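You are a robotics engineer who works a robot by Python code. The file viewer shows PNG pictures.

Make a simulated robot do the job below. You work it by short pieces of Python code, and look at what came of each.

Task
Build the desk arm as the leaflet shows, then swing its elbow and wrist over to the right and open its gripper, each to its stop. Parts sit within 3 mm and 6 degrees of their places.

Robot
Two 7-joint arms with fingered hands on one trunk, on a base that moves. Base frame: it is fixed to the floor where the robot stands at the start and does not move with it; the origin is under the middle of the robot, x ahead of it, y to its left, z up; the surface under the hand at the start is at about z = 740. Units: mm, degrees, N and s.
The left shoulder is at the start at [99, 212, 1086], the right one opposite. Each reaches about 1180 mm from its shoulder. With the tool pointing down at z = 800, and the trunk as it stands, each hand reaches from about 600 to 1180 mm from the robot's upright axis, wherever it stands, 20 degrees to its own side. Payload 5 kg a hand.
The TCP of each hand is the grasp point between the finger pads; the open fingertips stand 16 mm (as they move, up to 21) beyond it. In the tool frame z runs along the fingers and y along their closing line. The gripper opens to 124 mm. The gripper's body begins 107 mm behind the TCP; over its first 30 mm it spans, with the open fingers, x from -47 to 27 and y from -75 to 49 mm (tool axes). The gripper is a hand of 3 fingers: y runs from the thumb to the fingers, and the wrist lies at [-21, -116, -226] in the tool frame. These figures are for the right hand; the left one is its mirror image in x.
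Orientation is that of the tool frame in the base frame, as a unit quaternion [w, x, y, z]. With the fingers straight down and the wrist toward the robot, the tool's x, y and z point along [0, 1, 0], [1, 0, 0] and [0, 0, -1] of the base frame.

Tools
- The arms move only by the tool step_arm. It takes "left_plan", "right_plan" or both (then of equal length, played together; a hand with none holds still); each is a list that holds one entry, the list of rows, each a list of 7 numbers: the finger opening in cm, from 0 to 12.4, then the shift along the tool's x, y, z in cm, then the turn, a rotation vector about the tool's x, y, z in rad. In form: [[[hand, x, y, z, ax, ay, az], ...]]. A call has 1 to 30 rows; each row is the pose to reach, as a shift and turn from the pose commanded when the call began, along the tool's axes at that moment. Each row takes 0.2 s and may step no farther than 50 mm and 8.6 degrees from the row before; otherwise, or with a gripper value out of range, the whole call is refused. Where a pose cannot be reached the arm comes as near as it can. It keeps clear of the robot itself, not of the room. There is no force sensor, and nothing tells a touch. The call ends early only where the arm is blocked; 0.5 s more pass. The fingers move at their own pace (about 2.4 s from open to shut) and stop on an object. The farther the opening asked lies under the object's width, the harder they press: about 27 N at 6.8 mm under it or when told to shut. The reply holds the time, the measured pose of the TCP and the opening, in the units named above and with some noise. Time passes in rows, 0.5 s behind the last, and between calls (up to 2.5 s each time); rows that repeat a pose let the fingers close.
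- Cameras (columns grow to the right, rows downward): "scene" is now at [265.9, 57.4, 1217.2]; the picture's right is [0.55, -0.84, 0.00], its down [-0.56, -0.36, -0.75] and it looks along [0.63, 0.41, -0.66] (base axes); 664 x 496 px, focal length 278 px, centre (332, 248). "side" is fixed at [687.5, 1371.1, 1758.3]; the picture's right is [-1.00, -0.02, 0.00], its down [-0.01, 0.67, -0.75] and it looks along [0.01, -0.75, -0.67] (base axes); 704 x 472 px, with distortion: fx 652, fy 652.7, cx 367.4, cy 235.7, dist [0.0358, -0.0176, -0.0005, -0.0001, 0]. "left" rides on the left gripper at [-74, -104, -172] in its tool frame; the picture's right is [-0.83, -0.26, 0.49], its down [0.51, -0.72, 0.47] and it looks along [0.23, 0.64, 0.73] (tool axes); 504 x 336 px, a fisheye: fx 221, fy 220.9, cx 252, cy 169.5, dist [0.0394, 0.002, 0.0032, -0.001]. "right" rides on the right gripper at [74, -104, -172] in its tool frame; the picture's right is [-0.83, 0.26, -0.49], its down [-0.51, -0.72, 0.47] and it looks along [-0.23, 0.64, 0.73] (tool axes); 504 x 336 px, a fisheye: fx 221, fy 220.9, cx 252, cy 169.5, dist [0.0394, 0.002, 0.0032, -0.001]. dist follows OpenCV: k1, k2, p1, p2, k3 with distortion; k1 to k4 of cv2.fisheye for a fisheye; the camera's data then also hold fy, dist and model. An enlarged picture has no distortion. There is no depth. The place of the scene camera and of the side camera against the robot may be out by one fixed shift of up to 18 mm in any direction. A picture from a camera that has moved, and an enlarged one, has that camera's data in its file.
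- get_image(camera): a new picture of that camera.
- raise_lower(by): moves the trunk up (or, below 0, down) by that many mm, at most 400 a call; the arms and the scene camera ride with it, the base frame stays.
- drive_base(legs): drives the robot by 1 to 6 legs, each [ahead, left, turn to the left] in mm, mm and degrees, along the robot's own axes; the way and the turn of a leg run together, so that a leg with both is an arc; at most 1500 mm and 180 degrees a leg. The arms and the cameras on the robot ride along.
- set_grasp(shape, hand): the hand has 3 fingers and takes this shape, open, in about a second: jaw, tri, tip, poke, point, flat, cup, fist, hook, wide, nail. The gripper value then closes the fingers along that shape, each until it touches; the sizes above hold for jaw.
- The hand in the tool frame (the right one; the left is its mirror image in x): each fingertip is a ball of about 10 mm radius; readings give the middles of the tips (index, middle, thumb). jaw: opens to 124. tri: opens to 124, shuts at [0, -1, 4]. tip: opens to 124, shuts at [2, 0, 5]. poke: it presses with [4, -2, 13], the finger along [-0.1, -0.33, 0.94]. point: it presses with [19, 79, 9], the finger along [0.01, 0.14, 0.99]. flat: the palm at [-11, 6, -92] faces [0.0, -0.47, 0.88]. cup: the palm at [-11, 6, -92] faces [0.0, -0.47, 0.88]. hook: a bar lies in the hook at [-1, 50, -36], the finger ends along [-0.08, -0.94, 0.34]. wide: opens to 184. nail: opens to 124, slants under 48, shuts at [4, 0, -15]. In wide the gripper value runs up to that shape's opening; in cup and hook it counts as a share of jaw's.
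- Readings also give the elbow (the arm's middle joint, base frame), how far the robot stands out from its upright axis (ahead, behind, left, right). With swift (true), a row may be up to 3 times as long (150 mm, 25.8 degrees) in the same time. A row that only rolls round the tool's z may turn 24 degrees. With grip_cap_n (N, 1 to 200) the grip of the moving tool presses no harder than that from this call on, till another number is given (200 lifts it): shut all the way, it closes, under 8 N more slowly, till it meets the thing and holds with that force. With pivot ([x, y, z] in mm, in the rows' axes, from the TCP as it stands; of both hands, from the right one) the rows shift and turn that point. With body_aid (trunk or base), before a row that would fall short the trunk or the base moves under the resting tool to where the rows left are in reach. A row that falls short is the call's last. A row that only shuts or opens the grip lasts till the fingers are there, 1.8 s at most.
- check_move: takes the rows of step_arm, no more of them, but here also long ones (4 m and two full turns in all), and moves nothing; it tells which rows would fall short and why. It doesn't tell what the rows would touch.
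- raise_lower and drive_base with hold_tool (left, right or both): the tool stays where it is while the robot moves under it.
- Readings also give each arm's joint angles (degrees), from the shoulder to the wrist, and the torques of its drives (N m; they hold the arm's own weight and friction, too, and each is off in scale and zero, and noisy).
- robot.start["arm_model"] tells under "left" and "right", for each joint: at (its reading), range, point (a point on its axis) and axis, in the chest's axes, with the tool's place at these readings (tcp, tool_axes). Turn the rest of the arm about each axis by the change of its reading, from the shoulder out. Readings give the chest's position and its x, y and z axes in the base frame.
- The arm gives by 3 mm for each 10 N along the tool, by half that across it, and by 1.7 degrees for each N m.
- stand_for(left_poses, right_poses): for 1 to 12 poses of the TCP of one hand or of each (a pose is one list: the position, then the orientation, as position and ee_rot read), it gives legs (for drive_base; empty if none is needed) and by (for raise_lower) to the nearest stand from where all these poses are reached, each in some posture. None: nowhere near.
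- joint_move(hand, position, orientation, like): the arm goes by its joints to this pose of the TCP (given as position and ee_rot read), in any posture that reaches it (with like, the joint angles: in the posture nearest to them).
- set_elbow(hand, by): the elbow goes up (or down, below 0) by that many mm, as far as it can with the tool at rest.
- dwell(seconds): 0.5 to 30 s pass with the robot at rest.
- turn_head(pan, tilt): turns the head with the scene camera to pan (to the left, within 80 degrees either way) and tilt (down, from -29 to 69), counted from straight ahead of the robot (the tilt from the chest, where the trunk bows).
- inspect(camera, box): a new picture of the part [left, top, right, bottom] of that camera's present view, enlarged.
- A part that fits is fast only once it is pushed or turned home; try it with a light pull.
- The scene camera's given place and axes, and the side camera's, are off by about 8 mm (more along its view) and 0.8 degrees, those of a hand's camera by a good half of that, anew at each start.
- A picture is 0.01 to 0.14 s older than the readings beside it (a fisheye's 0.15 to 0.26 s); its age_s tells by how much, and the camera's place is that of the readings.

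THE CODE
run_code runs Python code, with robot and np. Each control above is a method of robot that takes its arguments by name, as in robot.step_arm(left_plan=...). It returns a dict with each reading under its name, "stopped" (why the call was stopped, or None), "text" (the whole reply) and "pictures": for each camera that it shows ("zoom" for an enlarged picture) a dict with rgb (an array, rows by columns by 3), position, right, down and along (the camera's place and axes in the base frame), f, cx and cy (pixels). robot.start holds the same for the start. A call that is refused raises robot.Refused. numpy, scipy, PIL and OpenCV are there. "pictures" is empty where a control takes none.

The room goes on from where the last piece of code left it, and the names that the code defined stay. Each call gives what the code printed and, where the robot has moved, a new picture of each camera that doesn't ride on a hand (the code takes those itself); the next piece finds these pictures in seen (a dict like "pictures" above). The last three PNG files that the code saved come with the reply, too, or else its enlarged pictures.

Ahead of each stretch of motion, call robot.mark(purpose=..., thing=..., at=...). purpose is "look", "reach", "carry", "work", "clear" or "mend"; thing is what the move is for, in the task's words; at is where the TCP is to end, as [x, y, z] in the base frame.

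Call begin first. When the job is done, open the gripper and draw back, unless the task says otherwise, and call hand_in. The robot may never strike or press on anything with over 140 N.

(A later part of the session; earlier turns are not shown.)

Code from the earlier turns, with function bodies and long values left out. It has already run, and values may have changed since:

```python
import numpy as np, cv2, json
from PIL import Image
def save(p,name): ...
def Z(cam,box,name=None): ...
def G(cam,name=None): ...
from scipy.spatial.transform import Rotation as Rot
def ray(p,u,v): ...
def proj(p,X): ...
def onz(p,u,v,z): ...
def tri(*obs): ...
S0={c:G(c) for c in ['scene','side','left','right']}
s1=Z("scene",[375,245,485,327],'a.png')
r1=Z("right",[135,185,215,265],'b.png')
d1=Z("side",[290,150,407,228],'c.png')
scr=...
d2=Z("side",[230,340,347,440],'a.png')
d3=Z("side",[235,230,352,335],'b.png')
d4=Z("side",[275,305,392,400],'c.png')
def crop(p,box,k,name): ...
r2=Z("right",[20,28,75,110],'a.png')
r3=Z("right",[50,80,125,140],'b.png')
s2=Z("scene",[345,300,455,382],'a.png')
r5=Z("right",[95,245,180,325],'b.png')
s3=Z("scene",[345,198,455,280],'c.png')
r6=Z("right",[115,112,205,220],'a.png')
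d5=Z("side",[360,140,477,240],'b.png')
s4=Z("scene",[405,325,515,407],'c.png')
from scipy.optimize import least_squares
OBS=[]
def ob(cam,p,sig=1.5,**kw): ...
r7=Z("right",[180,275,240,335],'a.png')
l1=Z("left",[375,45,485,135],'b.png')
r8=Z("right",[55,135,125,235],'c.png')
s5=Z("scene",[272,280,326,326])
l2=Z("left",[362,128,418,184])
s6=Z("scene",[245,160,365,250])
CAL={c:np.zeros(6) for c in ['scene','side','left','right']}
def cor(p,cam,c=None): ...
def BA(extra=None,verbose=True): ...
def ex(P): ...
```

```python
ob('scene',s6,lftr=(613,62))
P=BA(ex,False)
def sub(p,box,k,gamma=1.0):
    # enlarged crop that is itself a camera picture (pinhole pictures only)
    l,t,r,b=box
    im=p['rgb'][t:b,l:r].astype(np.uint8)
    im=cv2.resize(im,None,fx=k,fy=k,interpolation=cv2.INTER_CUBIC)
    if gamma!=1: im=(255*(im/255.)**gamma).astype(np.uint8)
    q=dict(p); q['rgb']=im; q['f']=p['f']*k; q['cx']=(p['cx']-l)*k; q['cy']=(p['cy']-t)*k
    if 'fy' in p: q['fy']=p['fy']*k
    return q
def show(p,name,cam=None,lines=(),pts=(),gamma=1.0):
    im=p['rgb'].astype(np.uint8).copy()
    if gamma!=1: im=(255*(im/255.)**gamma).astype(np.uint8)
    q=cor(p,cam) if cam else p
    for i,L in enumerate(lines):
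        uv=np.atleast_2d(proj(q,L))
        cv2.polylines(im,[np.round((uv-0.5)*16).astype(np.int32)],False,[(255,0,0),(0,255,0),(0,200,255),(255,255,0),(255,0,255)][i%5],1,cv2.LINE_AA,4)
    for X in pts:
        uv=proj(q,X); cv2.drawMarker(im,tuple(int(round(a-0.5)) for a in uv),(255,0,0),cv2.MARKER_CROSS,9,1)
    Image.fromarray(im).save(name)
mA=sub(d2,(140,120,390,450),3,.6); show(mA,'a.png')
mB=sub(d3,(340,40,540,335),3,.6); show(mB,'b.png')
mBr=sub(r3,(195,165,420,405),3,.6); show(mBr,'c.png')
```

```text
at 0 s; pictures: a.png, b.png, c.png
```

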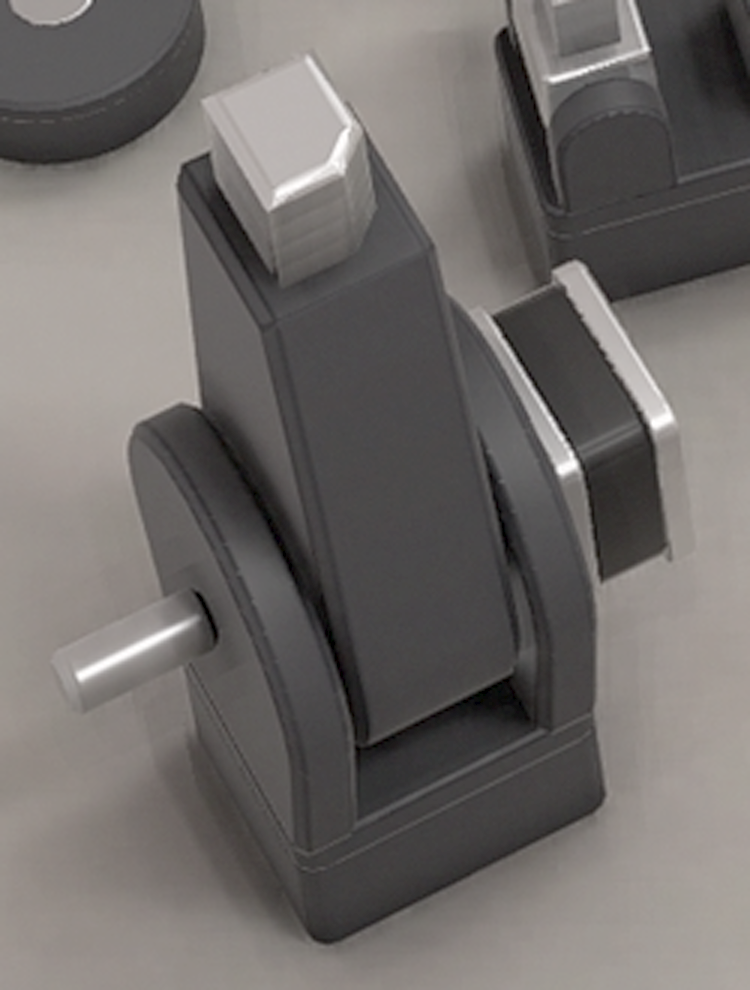

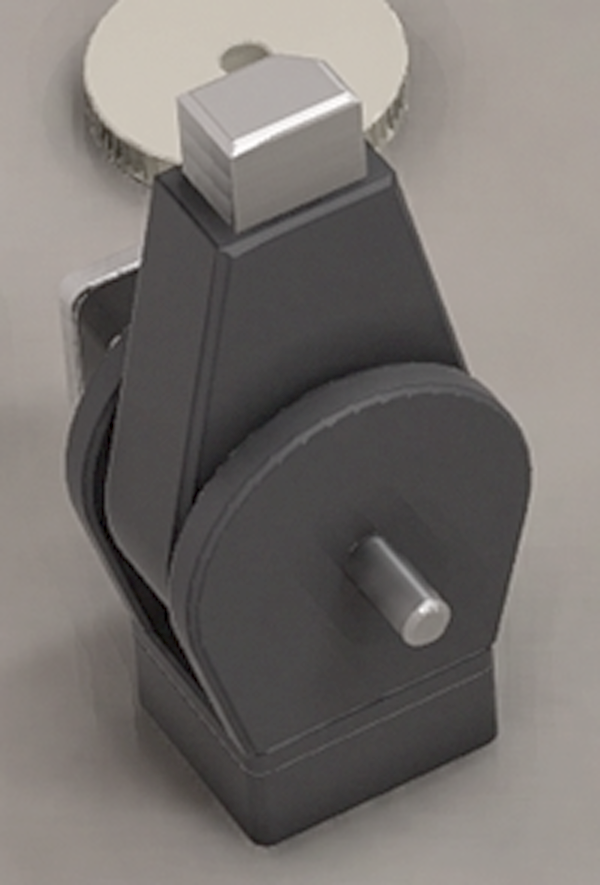

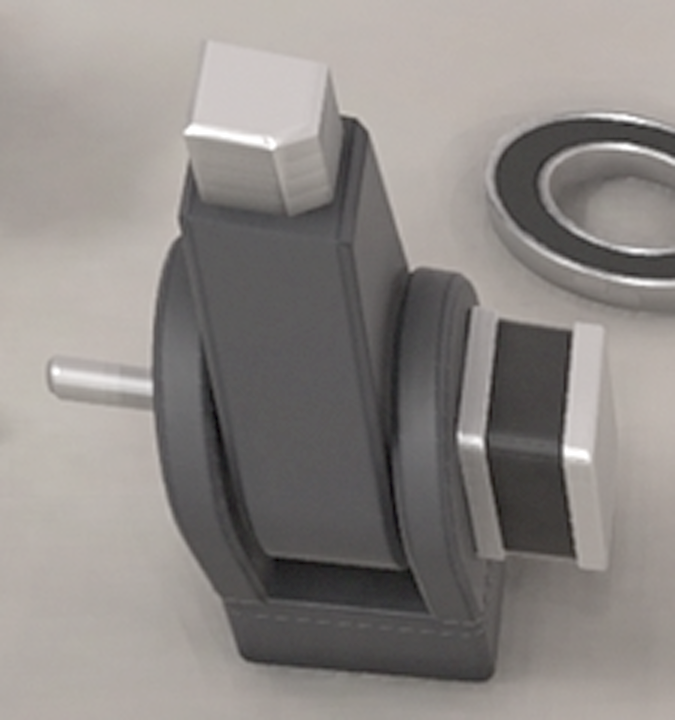

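```python
def T(*a): return tri(*[(cor(p,c),u,v) for c,p,u,v in a])
def OZ(c,p,u,v,z): return onz(cor(p,c),u,v,z)
for n,a,b in [('f+x',(233,150),(207,40)),('f-x',(360,100),(185,135)),('b+x',(178,97),(328,63)),('pin',(427,622),(52,377)),('bot f-x',(497,737),(243,662))]:
    print('B',n,T(('side',mB,*a),('right',mBr,*b)))
zt=737
print([OZ('side',mB,*a,zt) for a in [(137,735),(260,850),(497,737)]])
print([OZ('side',mA,*a,zt) for a in [(195,770),(320,948),(607,803)]])
for z in (860,870,880): print(z,[OZ('side',mA,*a,z) for a in [(203,100),(310,53),(275,205)]])
mC=sub(d4,(70,20,340,250),3,.6); show(mC,'a.png')
mD=sub(d2,(290,60,460,230),4,.6); show(mD,'b.png')
mCr=sub(r3,(0,50,200,340),3,.6); show(mCr,'c.png')
```

```text
B f+x (array([823.16, 423.83, 868.86]), [0.1, 0.1])
B f-x (array([805.17, 412.13, 868.01]), [0.4, 0.4])
B b+x (array([832.32, 411.8 , 868.31]), [0.0, 0.0])
B pin (array([796.94, 443.97, 790.78]), [0.4, 0.4])
B bot f-x (array([790.73, 415.72, 736.02]), [0.1, 0.1])
[array([847.21, 416.7 , 737.  ]), array([826.02, 440.88, 737.  ]), array([790.73, 416.59, 737.  ])]
[array([896.95, 722.99, 737.  ]), array([878.21, 747.71, 737.  ]), array([845.2 , 727.13, 737.  ])]
860 [array([883.35, 712.58, 860.  ]), array([871.75, 705.76, 860.  ]), array([873.02, 727.23, 860.  ])]
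870 [array([881.19, 719.99, 870.  ]), array([869.72, 713.25, 870.  ]), array([870.98, 734.47, 870.  ])]
880 [array([879.03, 727.39, 880.  ]), array([867.69, 720.73, 880.  ]), array([868.94, 741.71, 880.  ])]
at 0 s; pictures: a.png, b.png, c.png
```

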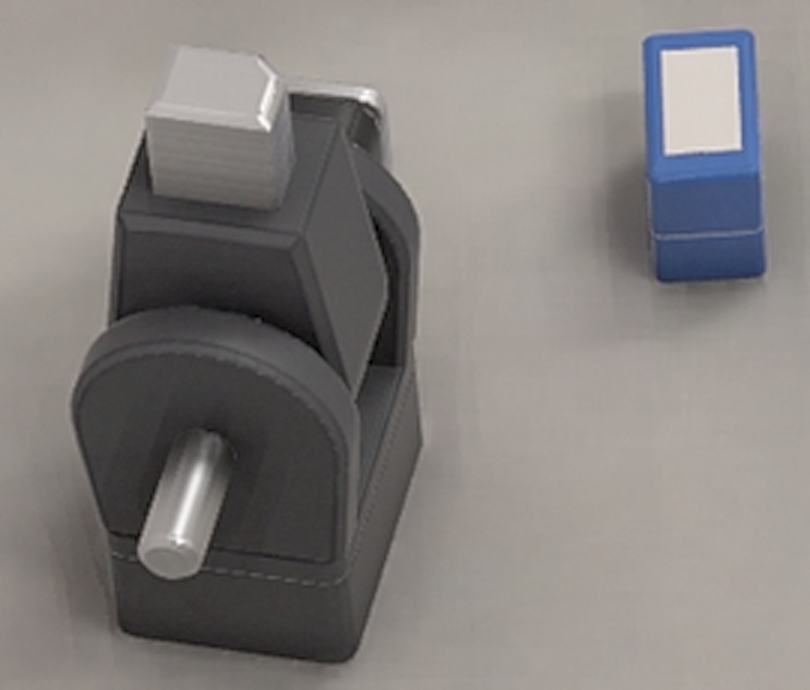

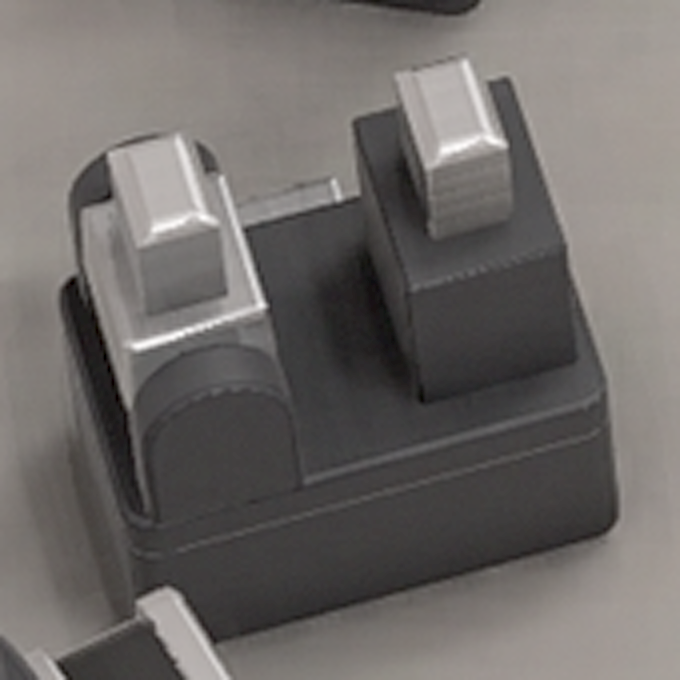

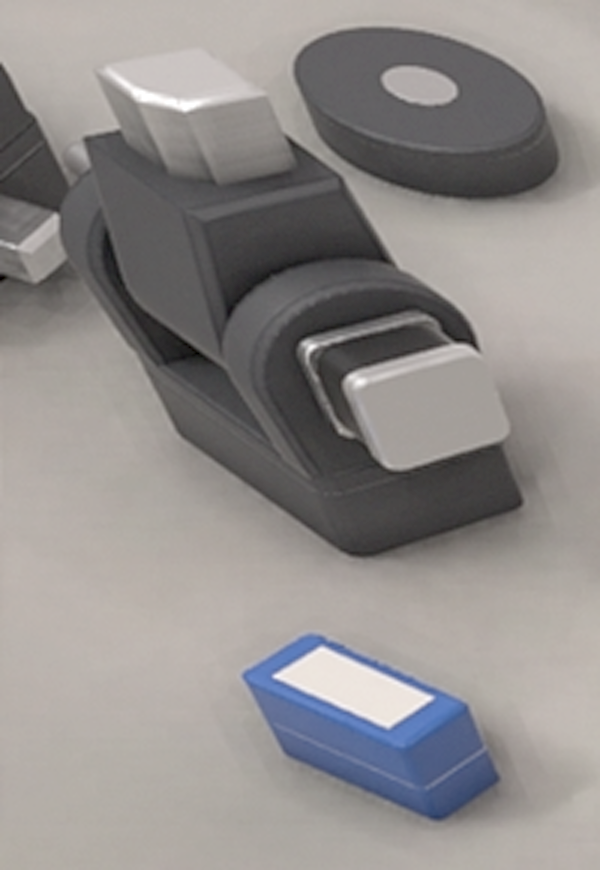

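```python
def rad(c,p,ctr,pts): return [round(float(np.linalg.norm((OZ(c,p,u,v,ctr[2])-ctr)[:2]))*2,1) for u,v in pts]
print('discA',rad('scene',s3,P['discA'],[(138,176),(260,183),(195,142),(200,216)]),'hole',rad('scene',s3,P['discA'],[(188,177),(209,178)]))
print('discB',rad('scene',s4,P['discB'],[(406,250),(572,305),(460,205),(520,357)]),'hole',rad('scene',s4,P['discB'],[(471,272),(507,282)]))
print('disc3',rad('scene',s2,P['disc3'],[(67,80),(159,84),(110,43),(114,122)]),'hole',rad('scene',s2,P['disc3'],[(99,80),(127,81)]))
print('cap1',rad('side',d2,P['cap1'],[(110,120),(205,115),(160,81)]))
print('cap2',rad('side',d3,P['cap2'],[(262,147),(324,145)]))
print('cap3',rad('side',d3,P['cap3'],[(576,188),(622,188)]))
print('brg',rad('side',d3,P['brg'],[(126,322),(244,314),(152,320),(219,317)]))
print('pin',rad('scene',s3,P['pin'],[(171,416),(210,418),(183,416),(200,417)]))
a=Z("scene",[470,90,580,200],'a.png')
b=Z("scene",[60,120,230,245],'b.png')
c=Z("side",[335,0,452,80],'c.png')
```

```text
discA [53.9, 55.2, 53.0, 56.1] hole [9.0, 9.8]
discB [43.1, 42.3, 41.5, 43.1] hole [9.2, 9.4]
disc3 [30.3, 29.8, 29.3, 32.1] hole [9.3, 9.0]
cap1 [37.2, 37.7, 35.8]
cap2 [30.0, 30.4]
cap3 [21.7, 22.5]
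brg [53.3, 54.7, 29.6, 31.9]
pin [14.7, 14.4, 5.7, 7.0]
at 0 s; pictures: a.png, b.png, c.png
```

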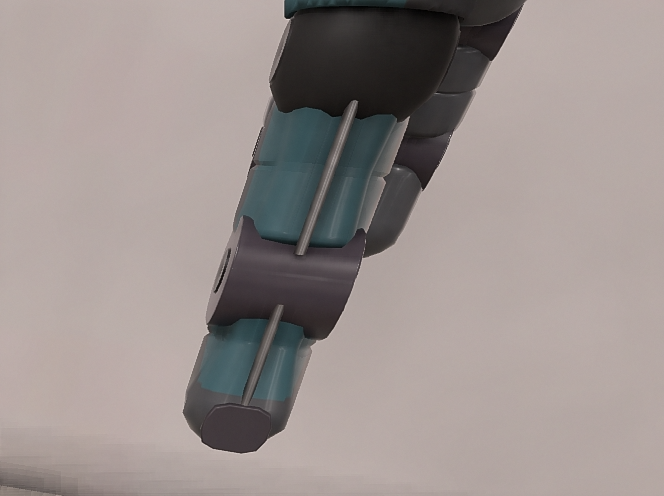

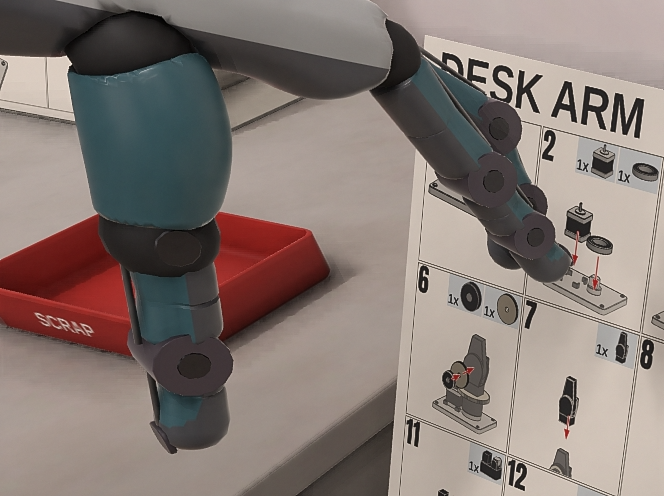

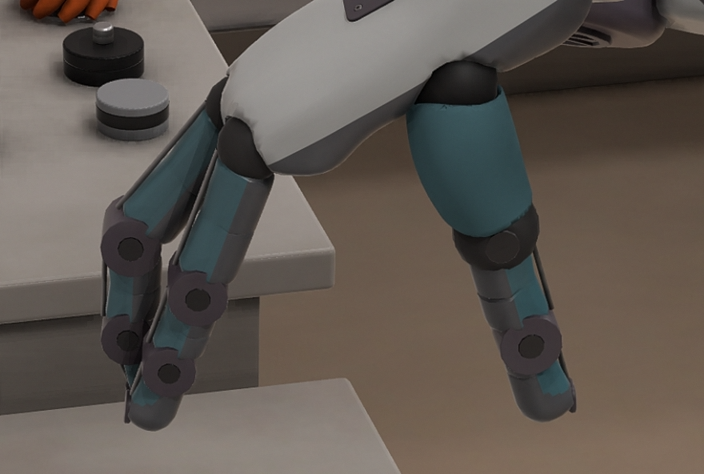

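```python
AM=robot.start['arm_model']; ST=dict(robot.start)
def qR(q): return Rot.from_quat([q[1],q[2],q[3],q[0]]).as_matrix()
def Rq(R):
    q=Rot.from_matrix(R).as_quat(); return [float(q[3]),float(q[0]),float(q[1]),float(q[2])]
def rv(v): return cv2.Rodrigues(np.asarray(v,float))[0]
MOD={}
for h in ('left','right'):
    m=AM[h]; ax=np.array(m['axis'],float); ax/=np.linalg.norm(ax,axis=1)[:,None]
    Rt=np.array(m['tool_axes']).T; u_,_,vt=np.linalg.svd(Rt)
    MOD[h]=dict(at=np.array(m['at']),rng=np.array(m['range']),pt=np.array(m['point'],float),ax=ax,tcp=np.array(m['tcp'],float),R=u_@vt)
def chest(s=None):
    s=s or ST
    return np.array(s['chest position'],float),np.array(s['chest axes'],float).T
def FK(h,q,ch,full=False):
    m=MOD[h]; R=ch[1].copy(); t=ch[0].copy(); pts=[];axs=[]
    for i in range(7):
        pts.append(R@m['pt'][i]+t); axs.append(R@m['ax'][i])
        Ri=rv(m['ax'][i]*np.radians(q[i]-m['at'][i]))
        t=t+R@(m['pt'][i]-Ri@m['pt'][i]); R=R@Ri
    p=R@m['tcp']+t; Rt=R@m['R']
    return (p,Rt,np.array(pts),np.array(axs)) if full else (p,Rt)
for h in ('left','right'):
    p,R,pts,axs=FK(h,ST[h+'_joint angles'],chest(),True); print(p,ST[h+'_position']);print(R.round(2));print(pts,(pts[5]-p)@R,(pts[6]-p)@R,axs[6]@R)
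a=Z("side",[440,90,704,300],'a.png')
b=Z("side",[340,0,640,150],'b.png')
c=Z("side",[370,130,530,400],'c.png'); d6=c
```

```text
[434.06 483.65 970.87] [432.6, 484.1, 970.5]
[[-0.  1. -0.]
 [ 1.  0. -0.]
 [-0. -0. -1.]]
[[  99.95  126.7  1086.4 ]
 [  99.95  210.5  1086.4 ]
 [  70.9   335.31 1021.7 ]
 [  29.32  642.43  889.8 ]
 [ 132.15  620.42  990.78]
 [ 318.3   505.38 1196.42]
 [ 351.34  505.27 1152.47]] [  21.41 -115.75 -225.58] [  21.35  -82.71 -181.63] [ 0.  -0.6 -0.8]
[ 651.27   46.88 1073.12] [650.2, 48.3, 1074.5]
[[-0.  1. -0.]
 [ 1.  0. -0.]
 [-0. -0. -1.]]
[[  99.95 -129.2  1086.4 ]
 [  99.95 -212.9  1086.4 ]
 [ 232.43 -268.09 1084.19]
 [ 553.81 -368.01 1096.61]
 [ 571.82 -241.25 1166.44]
 [ 535.58   25.86 1298.7 ]
 [ 568.6    25.79 1254.74]] [ -21.41 -115.76 -225.5 ] [ -21.41  -82.73 -181.55] [-0.   0.6  0.8]
at 0 s; pictures: a.png, b.png, c.png
```

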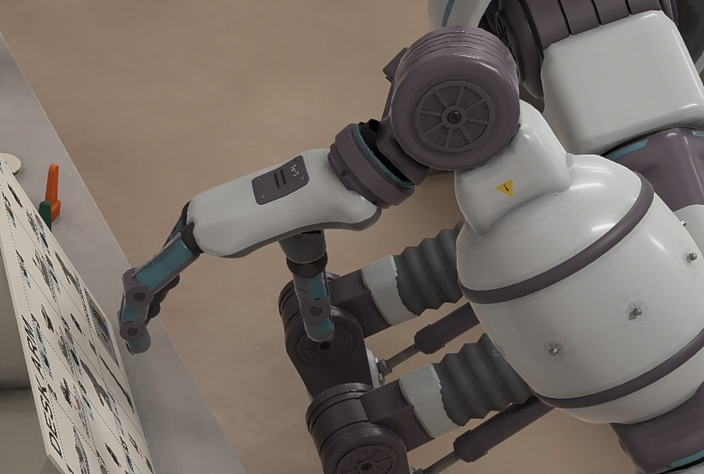

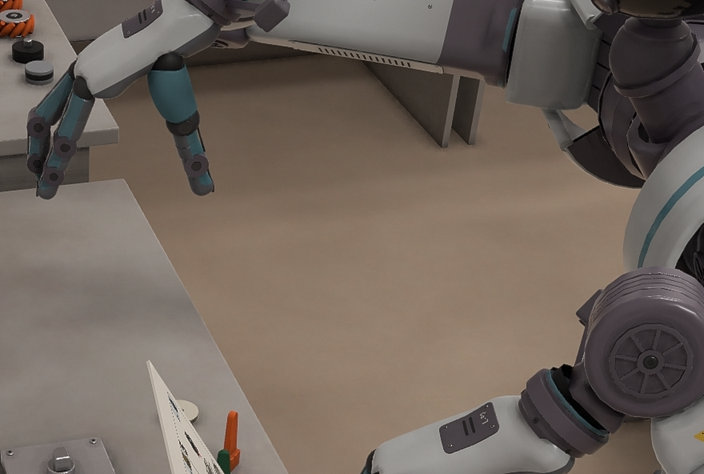

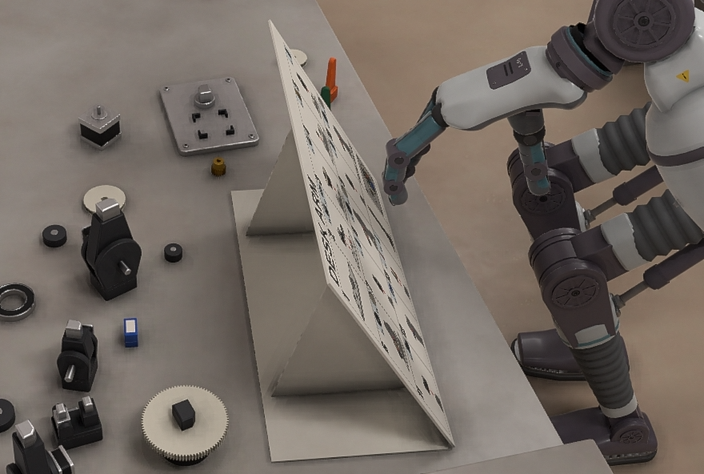

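```python
zt=736.5
print('leaf TL',OZ('side',d6,328,283,1002.7),'TR',P['lftr'])
print('leaf BL',OZ('side',d6,453,449,zt),'baseBack',OZ('side',d6,272,460,zt),OZ('side',d6,231,191,zt))
print('leaf BR',OZ('scene',S0['scene'],317,336,zt), OZ('scene',S0['scene'],159,263,zt))
print('table',[OZ('side',S0['side'],*a,zt) for a in [(193,86),(394,66),(570,383),(212,456),(590,382)]])
print('table',[OZ('scene',S0['scene'],*a,zt) for a in [(110,298),(640,482)]])
# turntable
tt=sub(d4,(325,200,595,460),3,.7); show(tt,'a.png')
rt=sub(r2,(0,290,310,504),3,.7); show(rt,'b.png')
s7=sub(s1,(330,180,480,320),5,.9); show(s7,'c.png')
```

```text
leaf TL [ 594.28  661.09 1002.7 ] TR [ 633.12  240.42 1003.03]
leaf BL [443.81 647.37 736.5 ] baseBack [635.05 663.08 736.5 ] [676.46 241.92 736.5 ]
leaf BR [487.55 224.85 736.5 ] [444.88 650.43 736.5 ]
table [array([1263.92, -470.06,  736.5 ]), array([ 631.15, -609.62,  736.5 ]), array([327.78, 638.67, 736.5 ]), array([963.84, 792.85, 736.5 ]), array([290.39, 635.89, 736.5 ])]
table [array([327.88, 640.99, 736.5 ]), array([ 539.59, -252.86,  736.5 ])]
at 0 s; pictures: a.png, b.png, c.png
```

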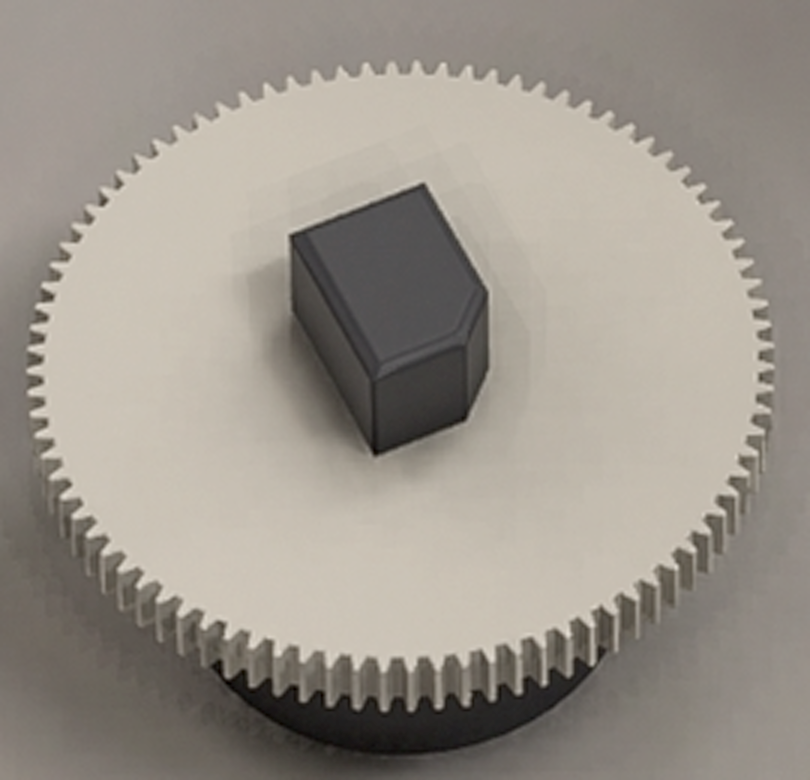

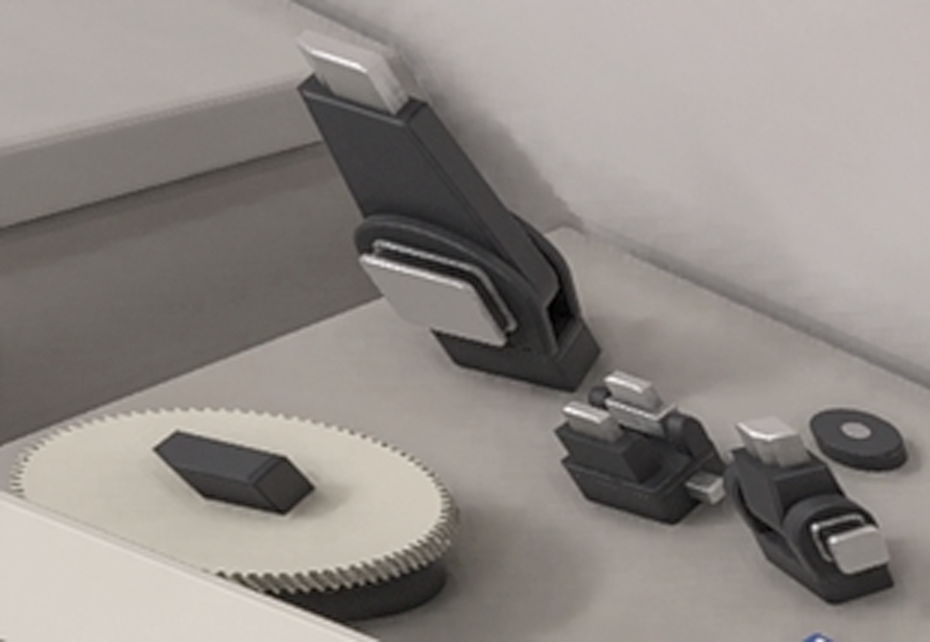

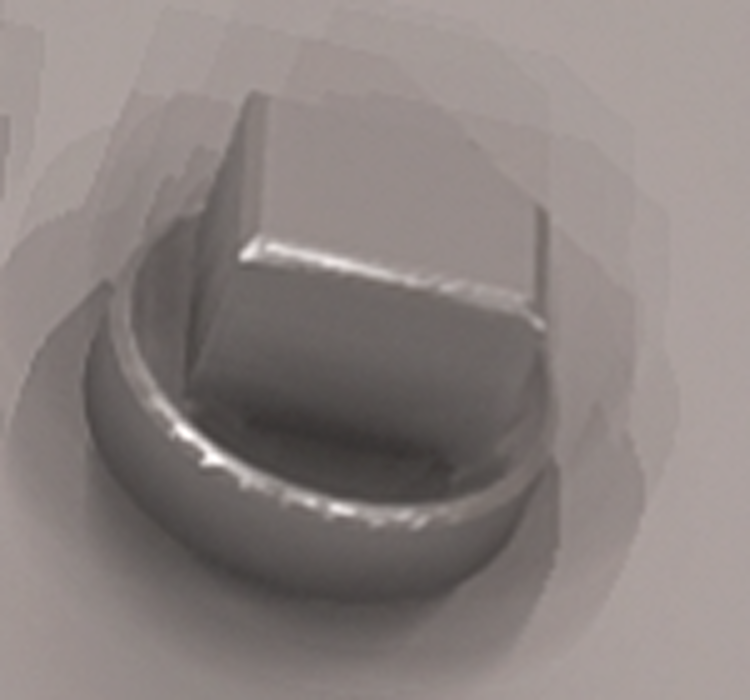

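```python
print('tt',T(('side',tt,290,235),('right',rt,287,458)),T(('side',tt,425,183),('right',rt,262,482)),T(('side',tt,373,378),('right',rt,178,432)),T(('side',tt,293,310),('right',rt,315,487)))
print('palm',T(('side',mD,450,108),('right',rt,583,412)),T(('side',mD,162,186),('right',rt,627,382)))
print('elbow',T(('side',mA,203,100),('right',rt,366,72)),T(('side',mA,310,53),('right',rt,360,72)),T(('side',mA,283,130),('right',rt,342,52)))
print('wrist',T(('side',mC,215,88),('right',mCr,183,78)))
print('servo',[T(('side',mC,*a),('right',mCr,*b)) for a,b in [((660,50),(435,698)),((738,47),(391,728)),((742,151),(273,679)),((665,156),(323,647))]])
print('green tip',T(('scene',s2,302,125),('right',r5,290,233),('side',d5,430,187)),'orange tip',T(('scene',s2,526,286),('right',r5,416,325),('side',d5,449,110)))
print('green base',[OZ('scene',s2,*a,zt) for a in [(229,277),(277,300)]],'orange',[OZ('scene',s2,*a,zt) for a in [(424,397),(477,464),(521,435)]])
print('tenon',T(('scene',s7,243,257),('right',r1,317,263),('side',d1,481,201)),T(('scene',s7,543,322),('right',r1,363,274),('side',d1,470,170)))
print('motor top',[T(('scene',s3,*a),('right',r6,*b),('side',d1,*c)) for a,b,c in [((452,190),(355,235),(98,325)),((510,250),(383,295),(168,278)),((594,228),(446,275),(92,237)),((536,167),(417,218),(24,288))]])
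print('brackets',[T(('scene',s1,*a),('right',r1,*b),('side',d1,*c)) for a,b,c in [((178,155),(160,162),(441,347)),((314,185),(282,188),(414,273)),((158,252),(118,279),(559,326)),((303,285),(247,305),(527,255))]])
```

```text
tt (array([739.25, 635.63, 792.16]), [0.3, 0.3]) (array([724.41, 627.68, 792.79]), [1.1, 1.1]) (array([728.6 , 656.83, 792.39]), [0.3, 0.3]) (array([739.42, 636.11, 778.17]), [0.0, 0.0])
palm (array([827.56, 627.17, 787.24]), [0.7, 0.7]) (array([854.48, 636.53, 787.06]), [0.5, 0.5])
elbow (array([878.24, 716.84, 862.41]), [4.7, 4.7]) (array([869.46, 710.64, 865.69]), [1.2, 1.2]) (array([872.26, 720.94, 865.7 ]), [0.0, 0.0])
wrist (array([846.73, 554.49, 823.86]), [0.1, 0.1])
servo [(array([798.42, 489.33, 758.3 ]), [0.2, 0.2]), (array([788.37, 488.32, 758.11]), [0.3, 0.3]), (array([786.49, 506.48, 757.64]), [0.1, 0.1]), (array([796.77, 507.57, 757.82]), [0.0, 0.0])]
green tip (array([547.51, 105.54, 806.77]), [0.2, 0.3, 0.2]) orange tip (array([533.18,  38.9 , 807.2 ]), [0.2, 0.1, 0.1])
green base [array([535.53, 112.43, 736.5 ]), array([536.42,  97.25, 736.5 ])] orange [array([531.5 ,  50.02, 736.5 ]), array([521.13,  31.1 , 736.5 ]), array([535.61,  23.27, 736.5 ])]
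tenon (array([704.22,  71.17, 769.78]), [0.6, 0.1, 0.5]) (array([708.38,  52.29, 771.1 ]), [0.5, 0.7, 0.3])
motor top [(array([854.38, 161.04, 774.48]), [0.2, 0.1, 0.3]), (array([829.05, 128.84, 773.54]), [0.6, 0.5, 0.2]), (array([861.69, 103.77, 774.3 ]), [0.4, 0.2, 0.2]), (array([886.98, 136.52, 774.95]), [0.8, 0.4, 1.1])]
brackets [(array([719.22, 145.44, 752.13]), [0.4, 0.5, 0.2]), (array([731.44,  97.77, 752.55]), [0.3, 0.4, 0.4]), (array([671.47, 133.96, 753.14]), [0.7, 0.2, 0.6]), (array([683.97,  86.31, 752.59]), [0.1, 0.9, 0.9])]
at 0 s; pictures: none, as the robot has not moved
```

```python
I0=(np.zeros(3),np.eye(3))
for h in ('left','right'):
    p,R,pts,axs=FK(h,np.zeros(7),I0,True); print(h,p);print(R.round(3));print(np.c_[pts,axs])
def Rz(d): return rv([0,0,np.radians(d)])
RD=np.array([[0,1,0],[1,0,0],[0,0,-1.]])
def down(yaw): return Rz(yaw)@RD      # yaw = heading of tool y (thumb -> fingers)
def pose(p,R): return [float(a) for a in p]+Rq(R)
for nm,kw in [('hi',dict(right_poses=[pose([714,63,1200],down(13.7))])),('near',dict(right_poses=[pose([533,39,770],down(13.7))])),('far',dict(left_poses=[pose([871,725,840],down(-60))]))]:
    try: print(nm,robot.stand_for(**kw)['text'])
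    except Exception as e: print(e)
```

```text
left [  -23.05   190.37 -1169.88]
[[-0.   0.8 -0.6]
 [ 1.   0.  -0. ]
 [ 0.  -0.6 -0.8]]
[[  20.    127.9     0.      0.     -1.      0.  ]
 [  20.    211.7     0.      1.      0.      0.  ]
 [  19.98  211.69 -143.55   -0.     -0.      1.  ]
 [  56.01  211.68 -478.45   -0.     -1.     -0.  ]
 [  20.19  211.72 -619.77   -0.      0.      1.  ]
 [  20.19  211.8  -920.06    0.     -1.      0.  ]
 [  20.17  211.72 -975.04   -0.      0.      1.  ]]
right [  -23.26  -190.39 -1169.76]
[[-0.   0.8 -0.6]
 [ 1.  -0.  -0. ]
 [-0.  -0.6 -0.8]]
[[  20.   -128.      0.      0.     -1.      0.  ]
 [  20.   -211.7     0.     -1.      0.      0.  ]
 [  20.   -211.74 -143.53   -0.     -0.     -1.  ]
 [  55.9  -211.82 -478.4     0.     -1.      0.  ]
 [  20.   -211.8  -619.75    0.     -0.     -1.  ]
 [  19.95 -211.84 -920.     -0.     -1.      0.  ]
 [  19.94 -211.78 -974.98   -0.     -0.     -1.  ]]
hi legs: []
by: 0.0
near legs: []
by: 0.0
far legs: [[150.0, 150.0, 0.0]]
by: -100.0
at 0 s; pictures: scene, side
```

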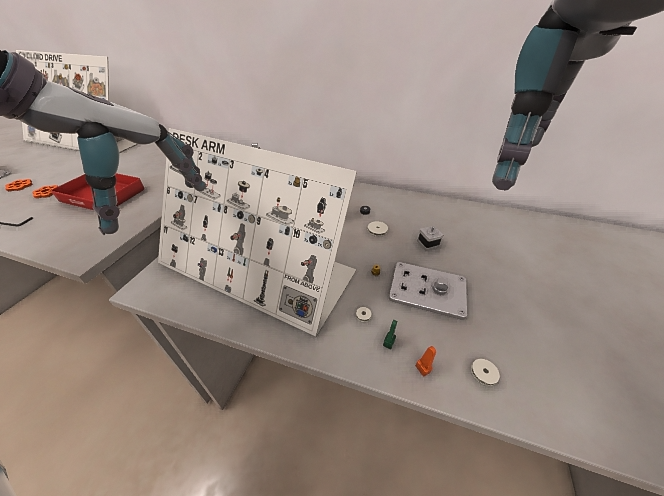

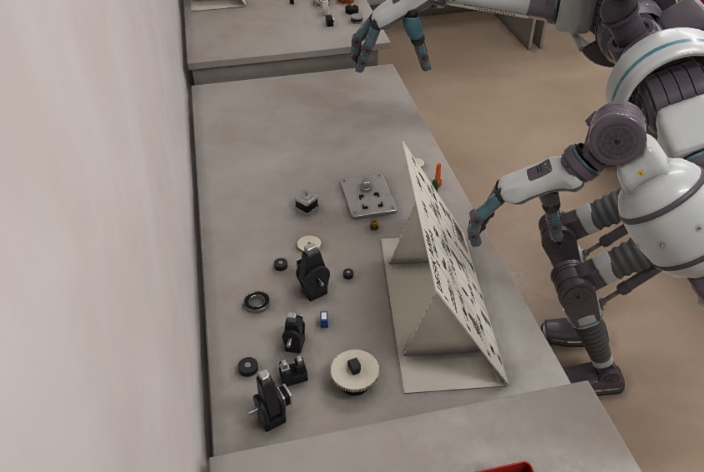

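```python
SG={'left':1,'right':-1}
R0=np.array([[0,.8,-.6],[1,0,0],[0,-.6,-.8]])
def WT(h): return np.array([21.4*SG[h],-115.75,-225.55])
E0=np.array([36,0,-478.4]); F0=np.array([-36,0,-441.6])
def Ry_(a): c,s=np.cos(a),np.sin(a); return np.array([[c,0,s],[0,1,0],[-s,0,c]])
_q4=np.radians(np.linspace(0,150,601)); _d=np.array([np.linalg.norm(E0+Ry_(-a)@F0) for a in _q4]); _i=_d.argmax()
def IKall(h,p,R,ch,n=72):
    """all postures over the elbow's swivel: q (deg), elbow (world), joint margin"""
    sg=SG[h]; S=np.array([20,211.7*sg,0]); Rc=ch[1].T@R; w=ch[1].T@(p+R@WT(h)-ch[0])-S
    d=np.linalg.norm(w)
    if d>_d[_i] or d<_d[-1]: return np.zeros((0,7)),np.zeros((0,3)),np.zeros(0)
    q4=np.interp(-d,-_d[_i:],_q4[_i:]); w0=E0+Ry_(-q4)@F0
    Ra=Rot.align_vectors([w/d],[w0/d])[0]
    Rs=Rot.from_rotvec(np.outer(np.arange(n)*2*np.pi/n,w/d))*Ra
    el=(Rs.apply(E0)+S)@ch[1].T+ch[0]
    a=np.degrees(Rs.as_euler('YXZ'))
    Rw=Rot.from_matrix(Ry_(q4))*Rs.inv()*Rot.from_matrix(Rc@R0.T)
    b=np.degrees(Rw.as_euler('ZYZ'))
    wrap=lambda x:(x+180)%360-180
    out=[];els=[]
    for aa in (a,np.c_[wrap(a[:,0]+180),wrap(180-a[:,1]),wrap(a[:,2]+180)]):
        for bb in (b,np.c_[wrap(b[:,0]+180),-b[:,1],wrap(b[:,2]+180)]):
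            out.append(np.c_[-aa[:,0],sg*aa[:,1],sg*aa[:,2],np.full(n,np.degrees(q4)),sg*bb[:,0],-bb[:,1],sg*bb[:,2]]); els.append(el)
    Q=np.vstack(out); EL=np.vstack(els); rg=MOD[h]['rng']
    mg=np.minimum(Q-rg[:,0],rg[:,1]-Q).min(1)
    k=mg>-1
    return Q[k],EL[k],mg[k]
import warnings; warnings.filterwarnings('ignore')
for h in ('left','right'):
    Q,EL,mg=IKall(h,np.array(ST[h+'_position']),RD,chest(),360)
    i=np.abs(Q-ST[h+'_joint angles']).sum(1).argmin(); print(Q[i],EL[i],ST[h+'_joint angles'])
# obstacles
LF=np.array([[444,648,736.5],[487.5,225,736.5],[633,240.4,1003],[594.3,661,1003],[635,663,736.5],[676.5,242,736.5]])
def gridq(a,b,c,d,n=30,m=24):
    s,t=np.meshgrid(np.linspace(0,1,n),np.linspace(0,1,m)); s=s.reshape(-1,1);t=t.reshape(-1,1)
    return (a*(1-s)+b*s)*(1-t)+(d*(1-s)+c*s)*t
from scipy.spatial import cKDTree
LPTS=np.vstack([gridq(LF[0],LF[1],LF[2],LF[3],60,45),gridq(LF[4]+[5,-60,0],LF[5]+[-8,70,0],LF[2]+[-40,70,-60],LF[3]+[-30,-60,-60])])
LT=cKDTree(LPTS)
def seg(a,b,r,n,r2=None):
    t=np.linspace(0,1,n)[:,None]; return np.c_[np.array(a)*(1-t)+np.array(b)*t,r*(1-t)+(r if r2 is None else r2)*t]
def handS(h,op=60):
    g=op/2+10
    H=np.vstack([seg([9,g,5],[14,g*.6+32,-50],11,5,14),seg([14,g*.6+32,-50],[10,30,-112],14,5,17),
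      seg([-16,g,5],[-20,g*.6+36,-50],11,5,14),seg([-20,g*.6+36,-50],[-22,30,-112],14,5,17),
      seg([0,-g,3],[0,-g*.6-22,-60],12,6,15),seg([0,-g*.6-22,-60],[-5,-50,-120],17,4,25),
      seg([-10,15,-128],[-15,-55,-160],36,4,38),seg([-15,-55,-160],[-21,-90,-190],38,3,42),[[-21,-116,-226,52]],
      seg([20,-95,-185],[74,-104,-172],18,4,24)])
    if h=='left': H[:,0]*=-1
    return H
def armclr(h,p,R,el,ch,tree=None,op=60):
    tree=tree or LT
    H=handS(h,op); Hw=np.c_[H[:,:3]@R.T+p,H[:,3]]
    S=ch[0]+ch[1]@np.array([20,211.7*SG[h],0]); w=p+R@WT(h)
    A=np.vstack([seg(w,el,52,10,75),seg(el,S,70,8,70)])
    return (tree.query(Hw[:,:3])[0]-Hw[:,3]).min(),(tree.query(A[:,:3])[0]-A[:,3]).min()
def best(h,p,R,ch,tree=None):
    p=np.array(p,float)
    Q,EL,mg=IKall(h,p,R,ch)
    if not len(Q): return None
    k=np.argsort(-mg)[:40]; sc=[]
    for i in k:
        c=armclr(h,p,R,EL[i],ch,tree); sc.append((min(mg[i],c[1]/2,25)+mg[i]*.01,i,c))
    _,i,c=max(sc,key=lambda a:a[0])
    return Q[i],EL[i],mg[i],c
def table(h,p,ch,yaws=range(-180,180,20),f=down):
    o=[]
    for y in yaws:
        b=best(h,p,f(y),ch)
        if b is not None: o.append('%d:m%d/h%d/a%d'%(y,b[2],min(b[3][0],99),min(b[3][1],99)))
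    return ' '.join(o)
ch=chest()
for nm,p in [('motor',[858,132,760]),('seat',[701,116,770]),('hub',[714,63,760]),('brg',[937,447,742]),('tt',[726,642,785]),('pin',[693,202,750]),('sh',[819,418,835]),('elb',[871,725,835]),('wr',[847,554,800]),('discB',[583,-54,742]),('disc3',[575,172,742]),('cap3',[749,364,742]),('green',[547,105,770])]:
    for h in ('left','right'): print(nm,h,table(h,p,ch))
```

```text
[  11.57   60.28   64.02  140.23   80.62 -100.06   22.85] [ 27.31 642.01 889.72] [12.0, 60.4, 63.6, 140.1, 80.5, -100.0, 23.0]
[ 125.37   22.48  -60.4   117.41   62.71 -115.26   79.5 ] [ 554.17 -366.87 1097.91] [125.2, 22.6, -60.4, 117.4, 62.4, -115.2, 79.2]
motor left -180:m11/h99/a24 -160:m15/h99/a22 -140:m16/h99/a28 -120:m17/h99/a34 -100:m19/h99/a31 -80:m17/h99/a30 -60:m16/h99/a24 -40:m11/h99/a21 -20:m19/h81/a1 0:m17/h88/a4 20:m12/h99/a40 40:m17/h99/a27 60:m20/h99/a34 80:m23/h99/a39 100:m19/h99/a49 120:m15/h99/a57 140:m12/h99/a47 160:m10/h99/a38
motor right -100:m7/h99/a94 -80:m13/h99/a91 -60:m19/h98/a84 -40:m25/h81/a81 -20:m31/h89/a89 0:m37/h99/a99 20:m40/h99/a99 40:m42/h99/a99 60:m42/h99/a99 80:m39/h99/a99 100:m34/h99/a99 120:m27/h99/a99 140:m17/h99/a99
seat left -180:m21/h99/a35 -160:m17/h99/a37 -140:m17/h93/a29 -120:m13/h54/a23 -100:m14/h17/a7 -80:m17/h8/a-17 -60:m5/h-19/a-30 -40:m12/h-18/a-21 -20:m15/h17/a3 0:m16/h56/a32 20:m21/h90/a42 40:m22/h99/a46 60:m21/h99/a54 80:m19/h99/a64 100:m20/h99/a63 120:m19/h99/a58 140:m18/h99/a56 160:m20/h99/a42
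seat right -180:m25/h99/a99 -160:m19/h99/a99 -140:m16/h95/a85 -120:m15/h56/a48 -100:m16/h16/a15 -80:m19/h-20/a-20 -60:m21/h-17/a-17 -40:m26/h18/a18 -20:m30/h6/a58 0:m33/h22/a97 20:m31/h64/a99 40:m33/h99/a99 60:m37/h99/a99 80:m43/h99/a99 100:m48/h99/a99 120:m44/h99/a99 140:m38/h99/a99 160:m31/h99/a99
hub left -180:m21/h99/a38 -160:m17/h99/a38 -140:m18/h99/a29 -120:m14/h82/a26 -100:m10/h58/a12 -80:m13/h50/a-12 -60:m8/h27/a-17 -40:m14/h35/a-9 -20:m13/h65/a17 0:m18/h99/a36 20:m23/h99/a44 40:m23/h99/a54 60:m22/h99/a67 80:m20/h99/a82 100:m20/h99/a79 120:m18/h99/a74 140:m18/h99/a70 160:m20/h99/a52
hub right -180:m24/h99/a99 -160:m20/h99/a99 -140:m18/h99/a99 -120:m18/h86/a86 -100:m20/h49/a49 -80:m21/h27/a27 -60:m23/h35/a36 -40:m27/h66/a66 -20:m31/h56/a99 0:m30/h76/a99 20:m30/h99/a99 40:m32/h99/a99 60:m37/h99/a99 80:m43/h99/a99 100:m50/h99/a99 120:m47/h99/a99 140:m40/h99/a99 160:m32/h99/a99
brg left -80:m19/h99/a-31 -60:m25/h99/a-1 -40:m31/h99/a-24 -20:m18/h99/a31 0:m23/h99/a-12 20:m20/h99/a-7 40:m19/h99/a0 60:m17/h99/a8 80:m16/h99/a18 100:m11/h99/a37 120:m16/h99/a6
brg right 
tt left -180:m22/h47/a42 -160:m14/h54/a42 -140:m12/h53/a24 -120:m12/h59/a27 -100:m14/h69/a35 -80:m16/h68/a32 -60:m22/h26/a25 -40:m27/h2/a15 -20:m25/h-1/a-5 0:m51/h-34/a-34 20:m46/h-37/a-37 40:m44/h-28/a-28 60:m18/h-5/a-7 80:m15/h27/a14 100:m16/h66/a36 120:m18/h80/a52 140:m20/h66/a57 160:m23/h55/a50
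tt right 
pin left -180:m11/h72/a26 -160:m12/h78/a21 -140:m7/h83/a22 -120:m13/h52/a0 -100:m13/h11/a-10 -80:m19/h-7/a-36 -60:m31/h-15/a-42 -40:m25/h-46/a-46 -20:m21/h-29/a-30 0:m19/h-27/a-13 20:m10/h3/a13 40:m9/h34/a21 60:m10/h58/a20 80:m8/h45/a25 100:m10/h42/a22 120:m10/h47/a25 140:m13/h50/a20 160:m10/h63/a27
pin right -180:m18/h66/a99 -160:m13/h65/a68 -140:m9/h67/a35 -120:m3/h57/a6 -100:m0/h19/a-23 -80:m0/h-16/a-34 -60:m15/h-47/a-47 -40:m19/h-30/a-29 -20:m24/h-17/a-12 0:m31/h-19/a15 20:m37/h-7/a46 40:m39/h23/a75 60:m42/h63/a99 80:m42/h52/a99 100:m39/h47/a99 120:m35/h43/a99 140:m30/h43/a99 160:m24/h56/a99
sh left -180:m12/h99/a84 -160:m9/h99/a88 -140:m13/h99/a57 -120:m21/h99/a47 -100:m21/h99/a49 -80:m20/h95/a48 -60:m22/h66/a51 -40:m23/h51/a49 -20:m22/h51/a46 0:m19/h53/a40 20:m19/h50/a38 40:m21/h58/a38 60:m18/h78/a43 80:m23/h99/a48 100:m17/h99/a63 120:m14/h99/a78 140:m10/h99/a80 160:m12/h99/a97
sh right 0:m2/h50/a5 20:m7/h58/a17 40:m10/h50/a32 60:m10/h57/a54 80:m7/h78/a69
elb left -20:m32/h99/a40 0:m32/h99/a54 20:m32/h99/a53 40:m29/h99/a34 60:m27/h99/a71 80:m27/h99/a72 100:m28/h99/a53 120:m22/h99/a40
elb right 
wr left -100:m10/h99/a16 -80:m18/h99/a40 -60:m23/h99/a52 -40:m25/h96/a53 -20:m23/h95/a48 0:m20/h78/a47 20:m24/h74/a19 40:m20/h84/a28 60:m18/h99/a32 80:m15/h99/a40 100:m19/h99/a36 120:m16/h99/a37 140:m19/h99/a49 160:m17/h99/a34
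wr right 
discB left -180:m26/h99/a52 -160:m23/h99/a50 -140:m19/h99/a44 -120:m15/h99/a38 -100:m17/h99/a32 -80:m20/h99/a38 -60:m18/h99/a48 -40:m14/h99/a32 -20:m13/h99/a95 0:m14/h99/a37 20:m17/h99/a99 40:m22/h99/a99 60:m23/h99/a99 80:m22/h99/a99 100:m22/h99/a99 120:m23/h99/a99 140:m25/h99/a98 160:m28/h99/a53
discB right -180:m30/h99/a99 -160:m26/h99/a99 -140:m23/h99/a99 -120:m21/h99/a99 -100:m21/h99/a99 -80:m21/h99/a99 -60:m19/h99/a99 -40:m13/h99/a99 -20:m9/h99/a99 0:m7/h99/a99 20:m7/h99/a99 40:m10/h99/a99 60:m14/h99/a99 80:m20/h99/a99 100:m26/h99/a99 120:m32/h99/a99 140:m37/h99/a99 160:m37/h99/a99
disc3 left -180:m2/h28/a-11 -160:m6/h29/a-30 -140:m7/h-8/a-34 -120:m30/h-17/a-43 -100:m25/h-46/a-45 -80:m20/h-34/a-23 -60:m14/h-21/a12 -40:m9/h-4/a45 -20:m5/h5/a70 0:m3/h13/a89 20:m3/h15/a99 40:m6/h11/a88 60:m11/h8/a73 80:m16/h7/a64 100:m17/h4/a44 120:m16/h2/a33 140:m10/h8/a23 160:m6/h11/a8
disc3 right -180:m28/h14/a30 -160:m22/h3/a3 -140:m0/h-18/a-20 -120:m15/h-46/a-46 -100:m14/h-28/a-21 -80:m14/h-12/a14 -60:m16/h-16/a46 -40:m19/h7/a71 -20:m23/h23/a90 0:m24/h36/a99 20:m21/h35/a99 40:m22/h29/a99 60:m24/h22/a99 80:m29/h16/a99 100:m35/h10/a99 120:m42/h7/a99 140:m39/h6/a85 160:m34/h4/a58
cap3 left -180:m13/h27/a17 -160:m10/h30/a40 -140:m12/h33/a35 -120:m14/h41/a37 -100:m14/h53/a30 -80:m17/h40/a-8 -60:m20/h13/a-24 -40:m11/h-1/a-25 -20:m35/h-7/a-40 0:m20/h-23/a-42 20:m16/h-26/a-41 40:m15/h-17/a-44 60:m12/h2/a-35 80:m5/h31/a-11 100:m5/h54/a7 120:m8/h41/a14 140:m13/h32/a17 160:m11/h26/a22
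cap3 right -40:m1/h-8/a-49 -20:m3/h-23/a-45 0:m10/h-26/a-46 20:m15/h-17/a-30 40:m19/h-3/a-9 60:m20/h3/a23 80:m20/h38/a54 100:m16/h61/a74 120:m10/h47/a71
green left -180:m14/h50/a29 -160:m9/h8/a12 -140:m8/h-4/a-6 -120:m13/h-6/a-18 -100:m20/h-8/a-9 -80:m14/h21/a20 -60:m8/h47/a56 -40:m3/h69/a87 -20:m0/h82/a99 0:m0/h83/a99 20:m1/h79/a99 40:m5/h67/a64 60:m10/h53/a96 80:m15/h48/a99 100:m20/h55/a95 120:m21/h55/a82 140:m23/h65/a56 160:m19/h82/a46
green right -180:m35/h66/a66 -160:m29/h25/a25 -140:m24/h-7/a-7 -120:m21/h-8/a-8 -100:m20/h22/a22 -80:m19/h-7/a58 -60:m21/h11/a93 -40:m22/h50/a99 -20:m17/h88/a99 0:m13/h99/a99 20:m11/h89/a99 40:m12/h75/a99 60:m15/h60/a99 80:m20/h53/a99 100:m26/h51/a99 120:m32/h48/a99 140:m38/h58/a99 160:m40/h75/a99
at 0 s; pictures: none, as the robot has not moved
```

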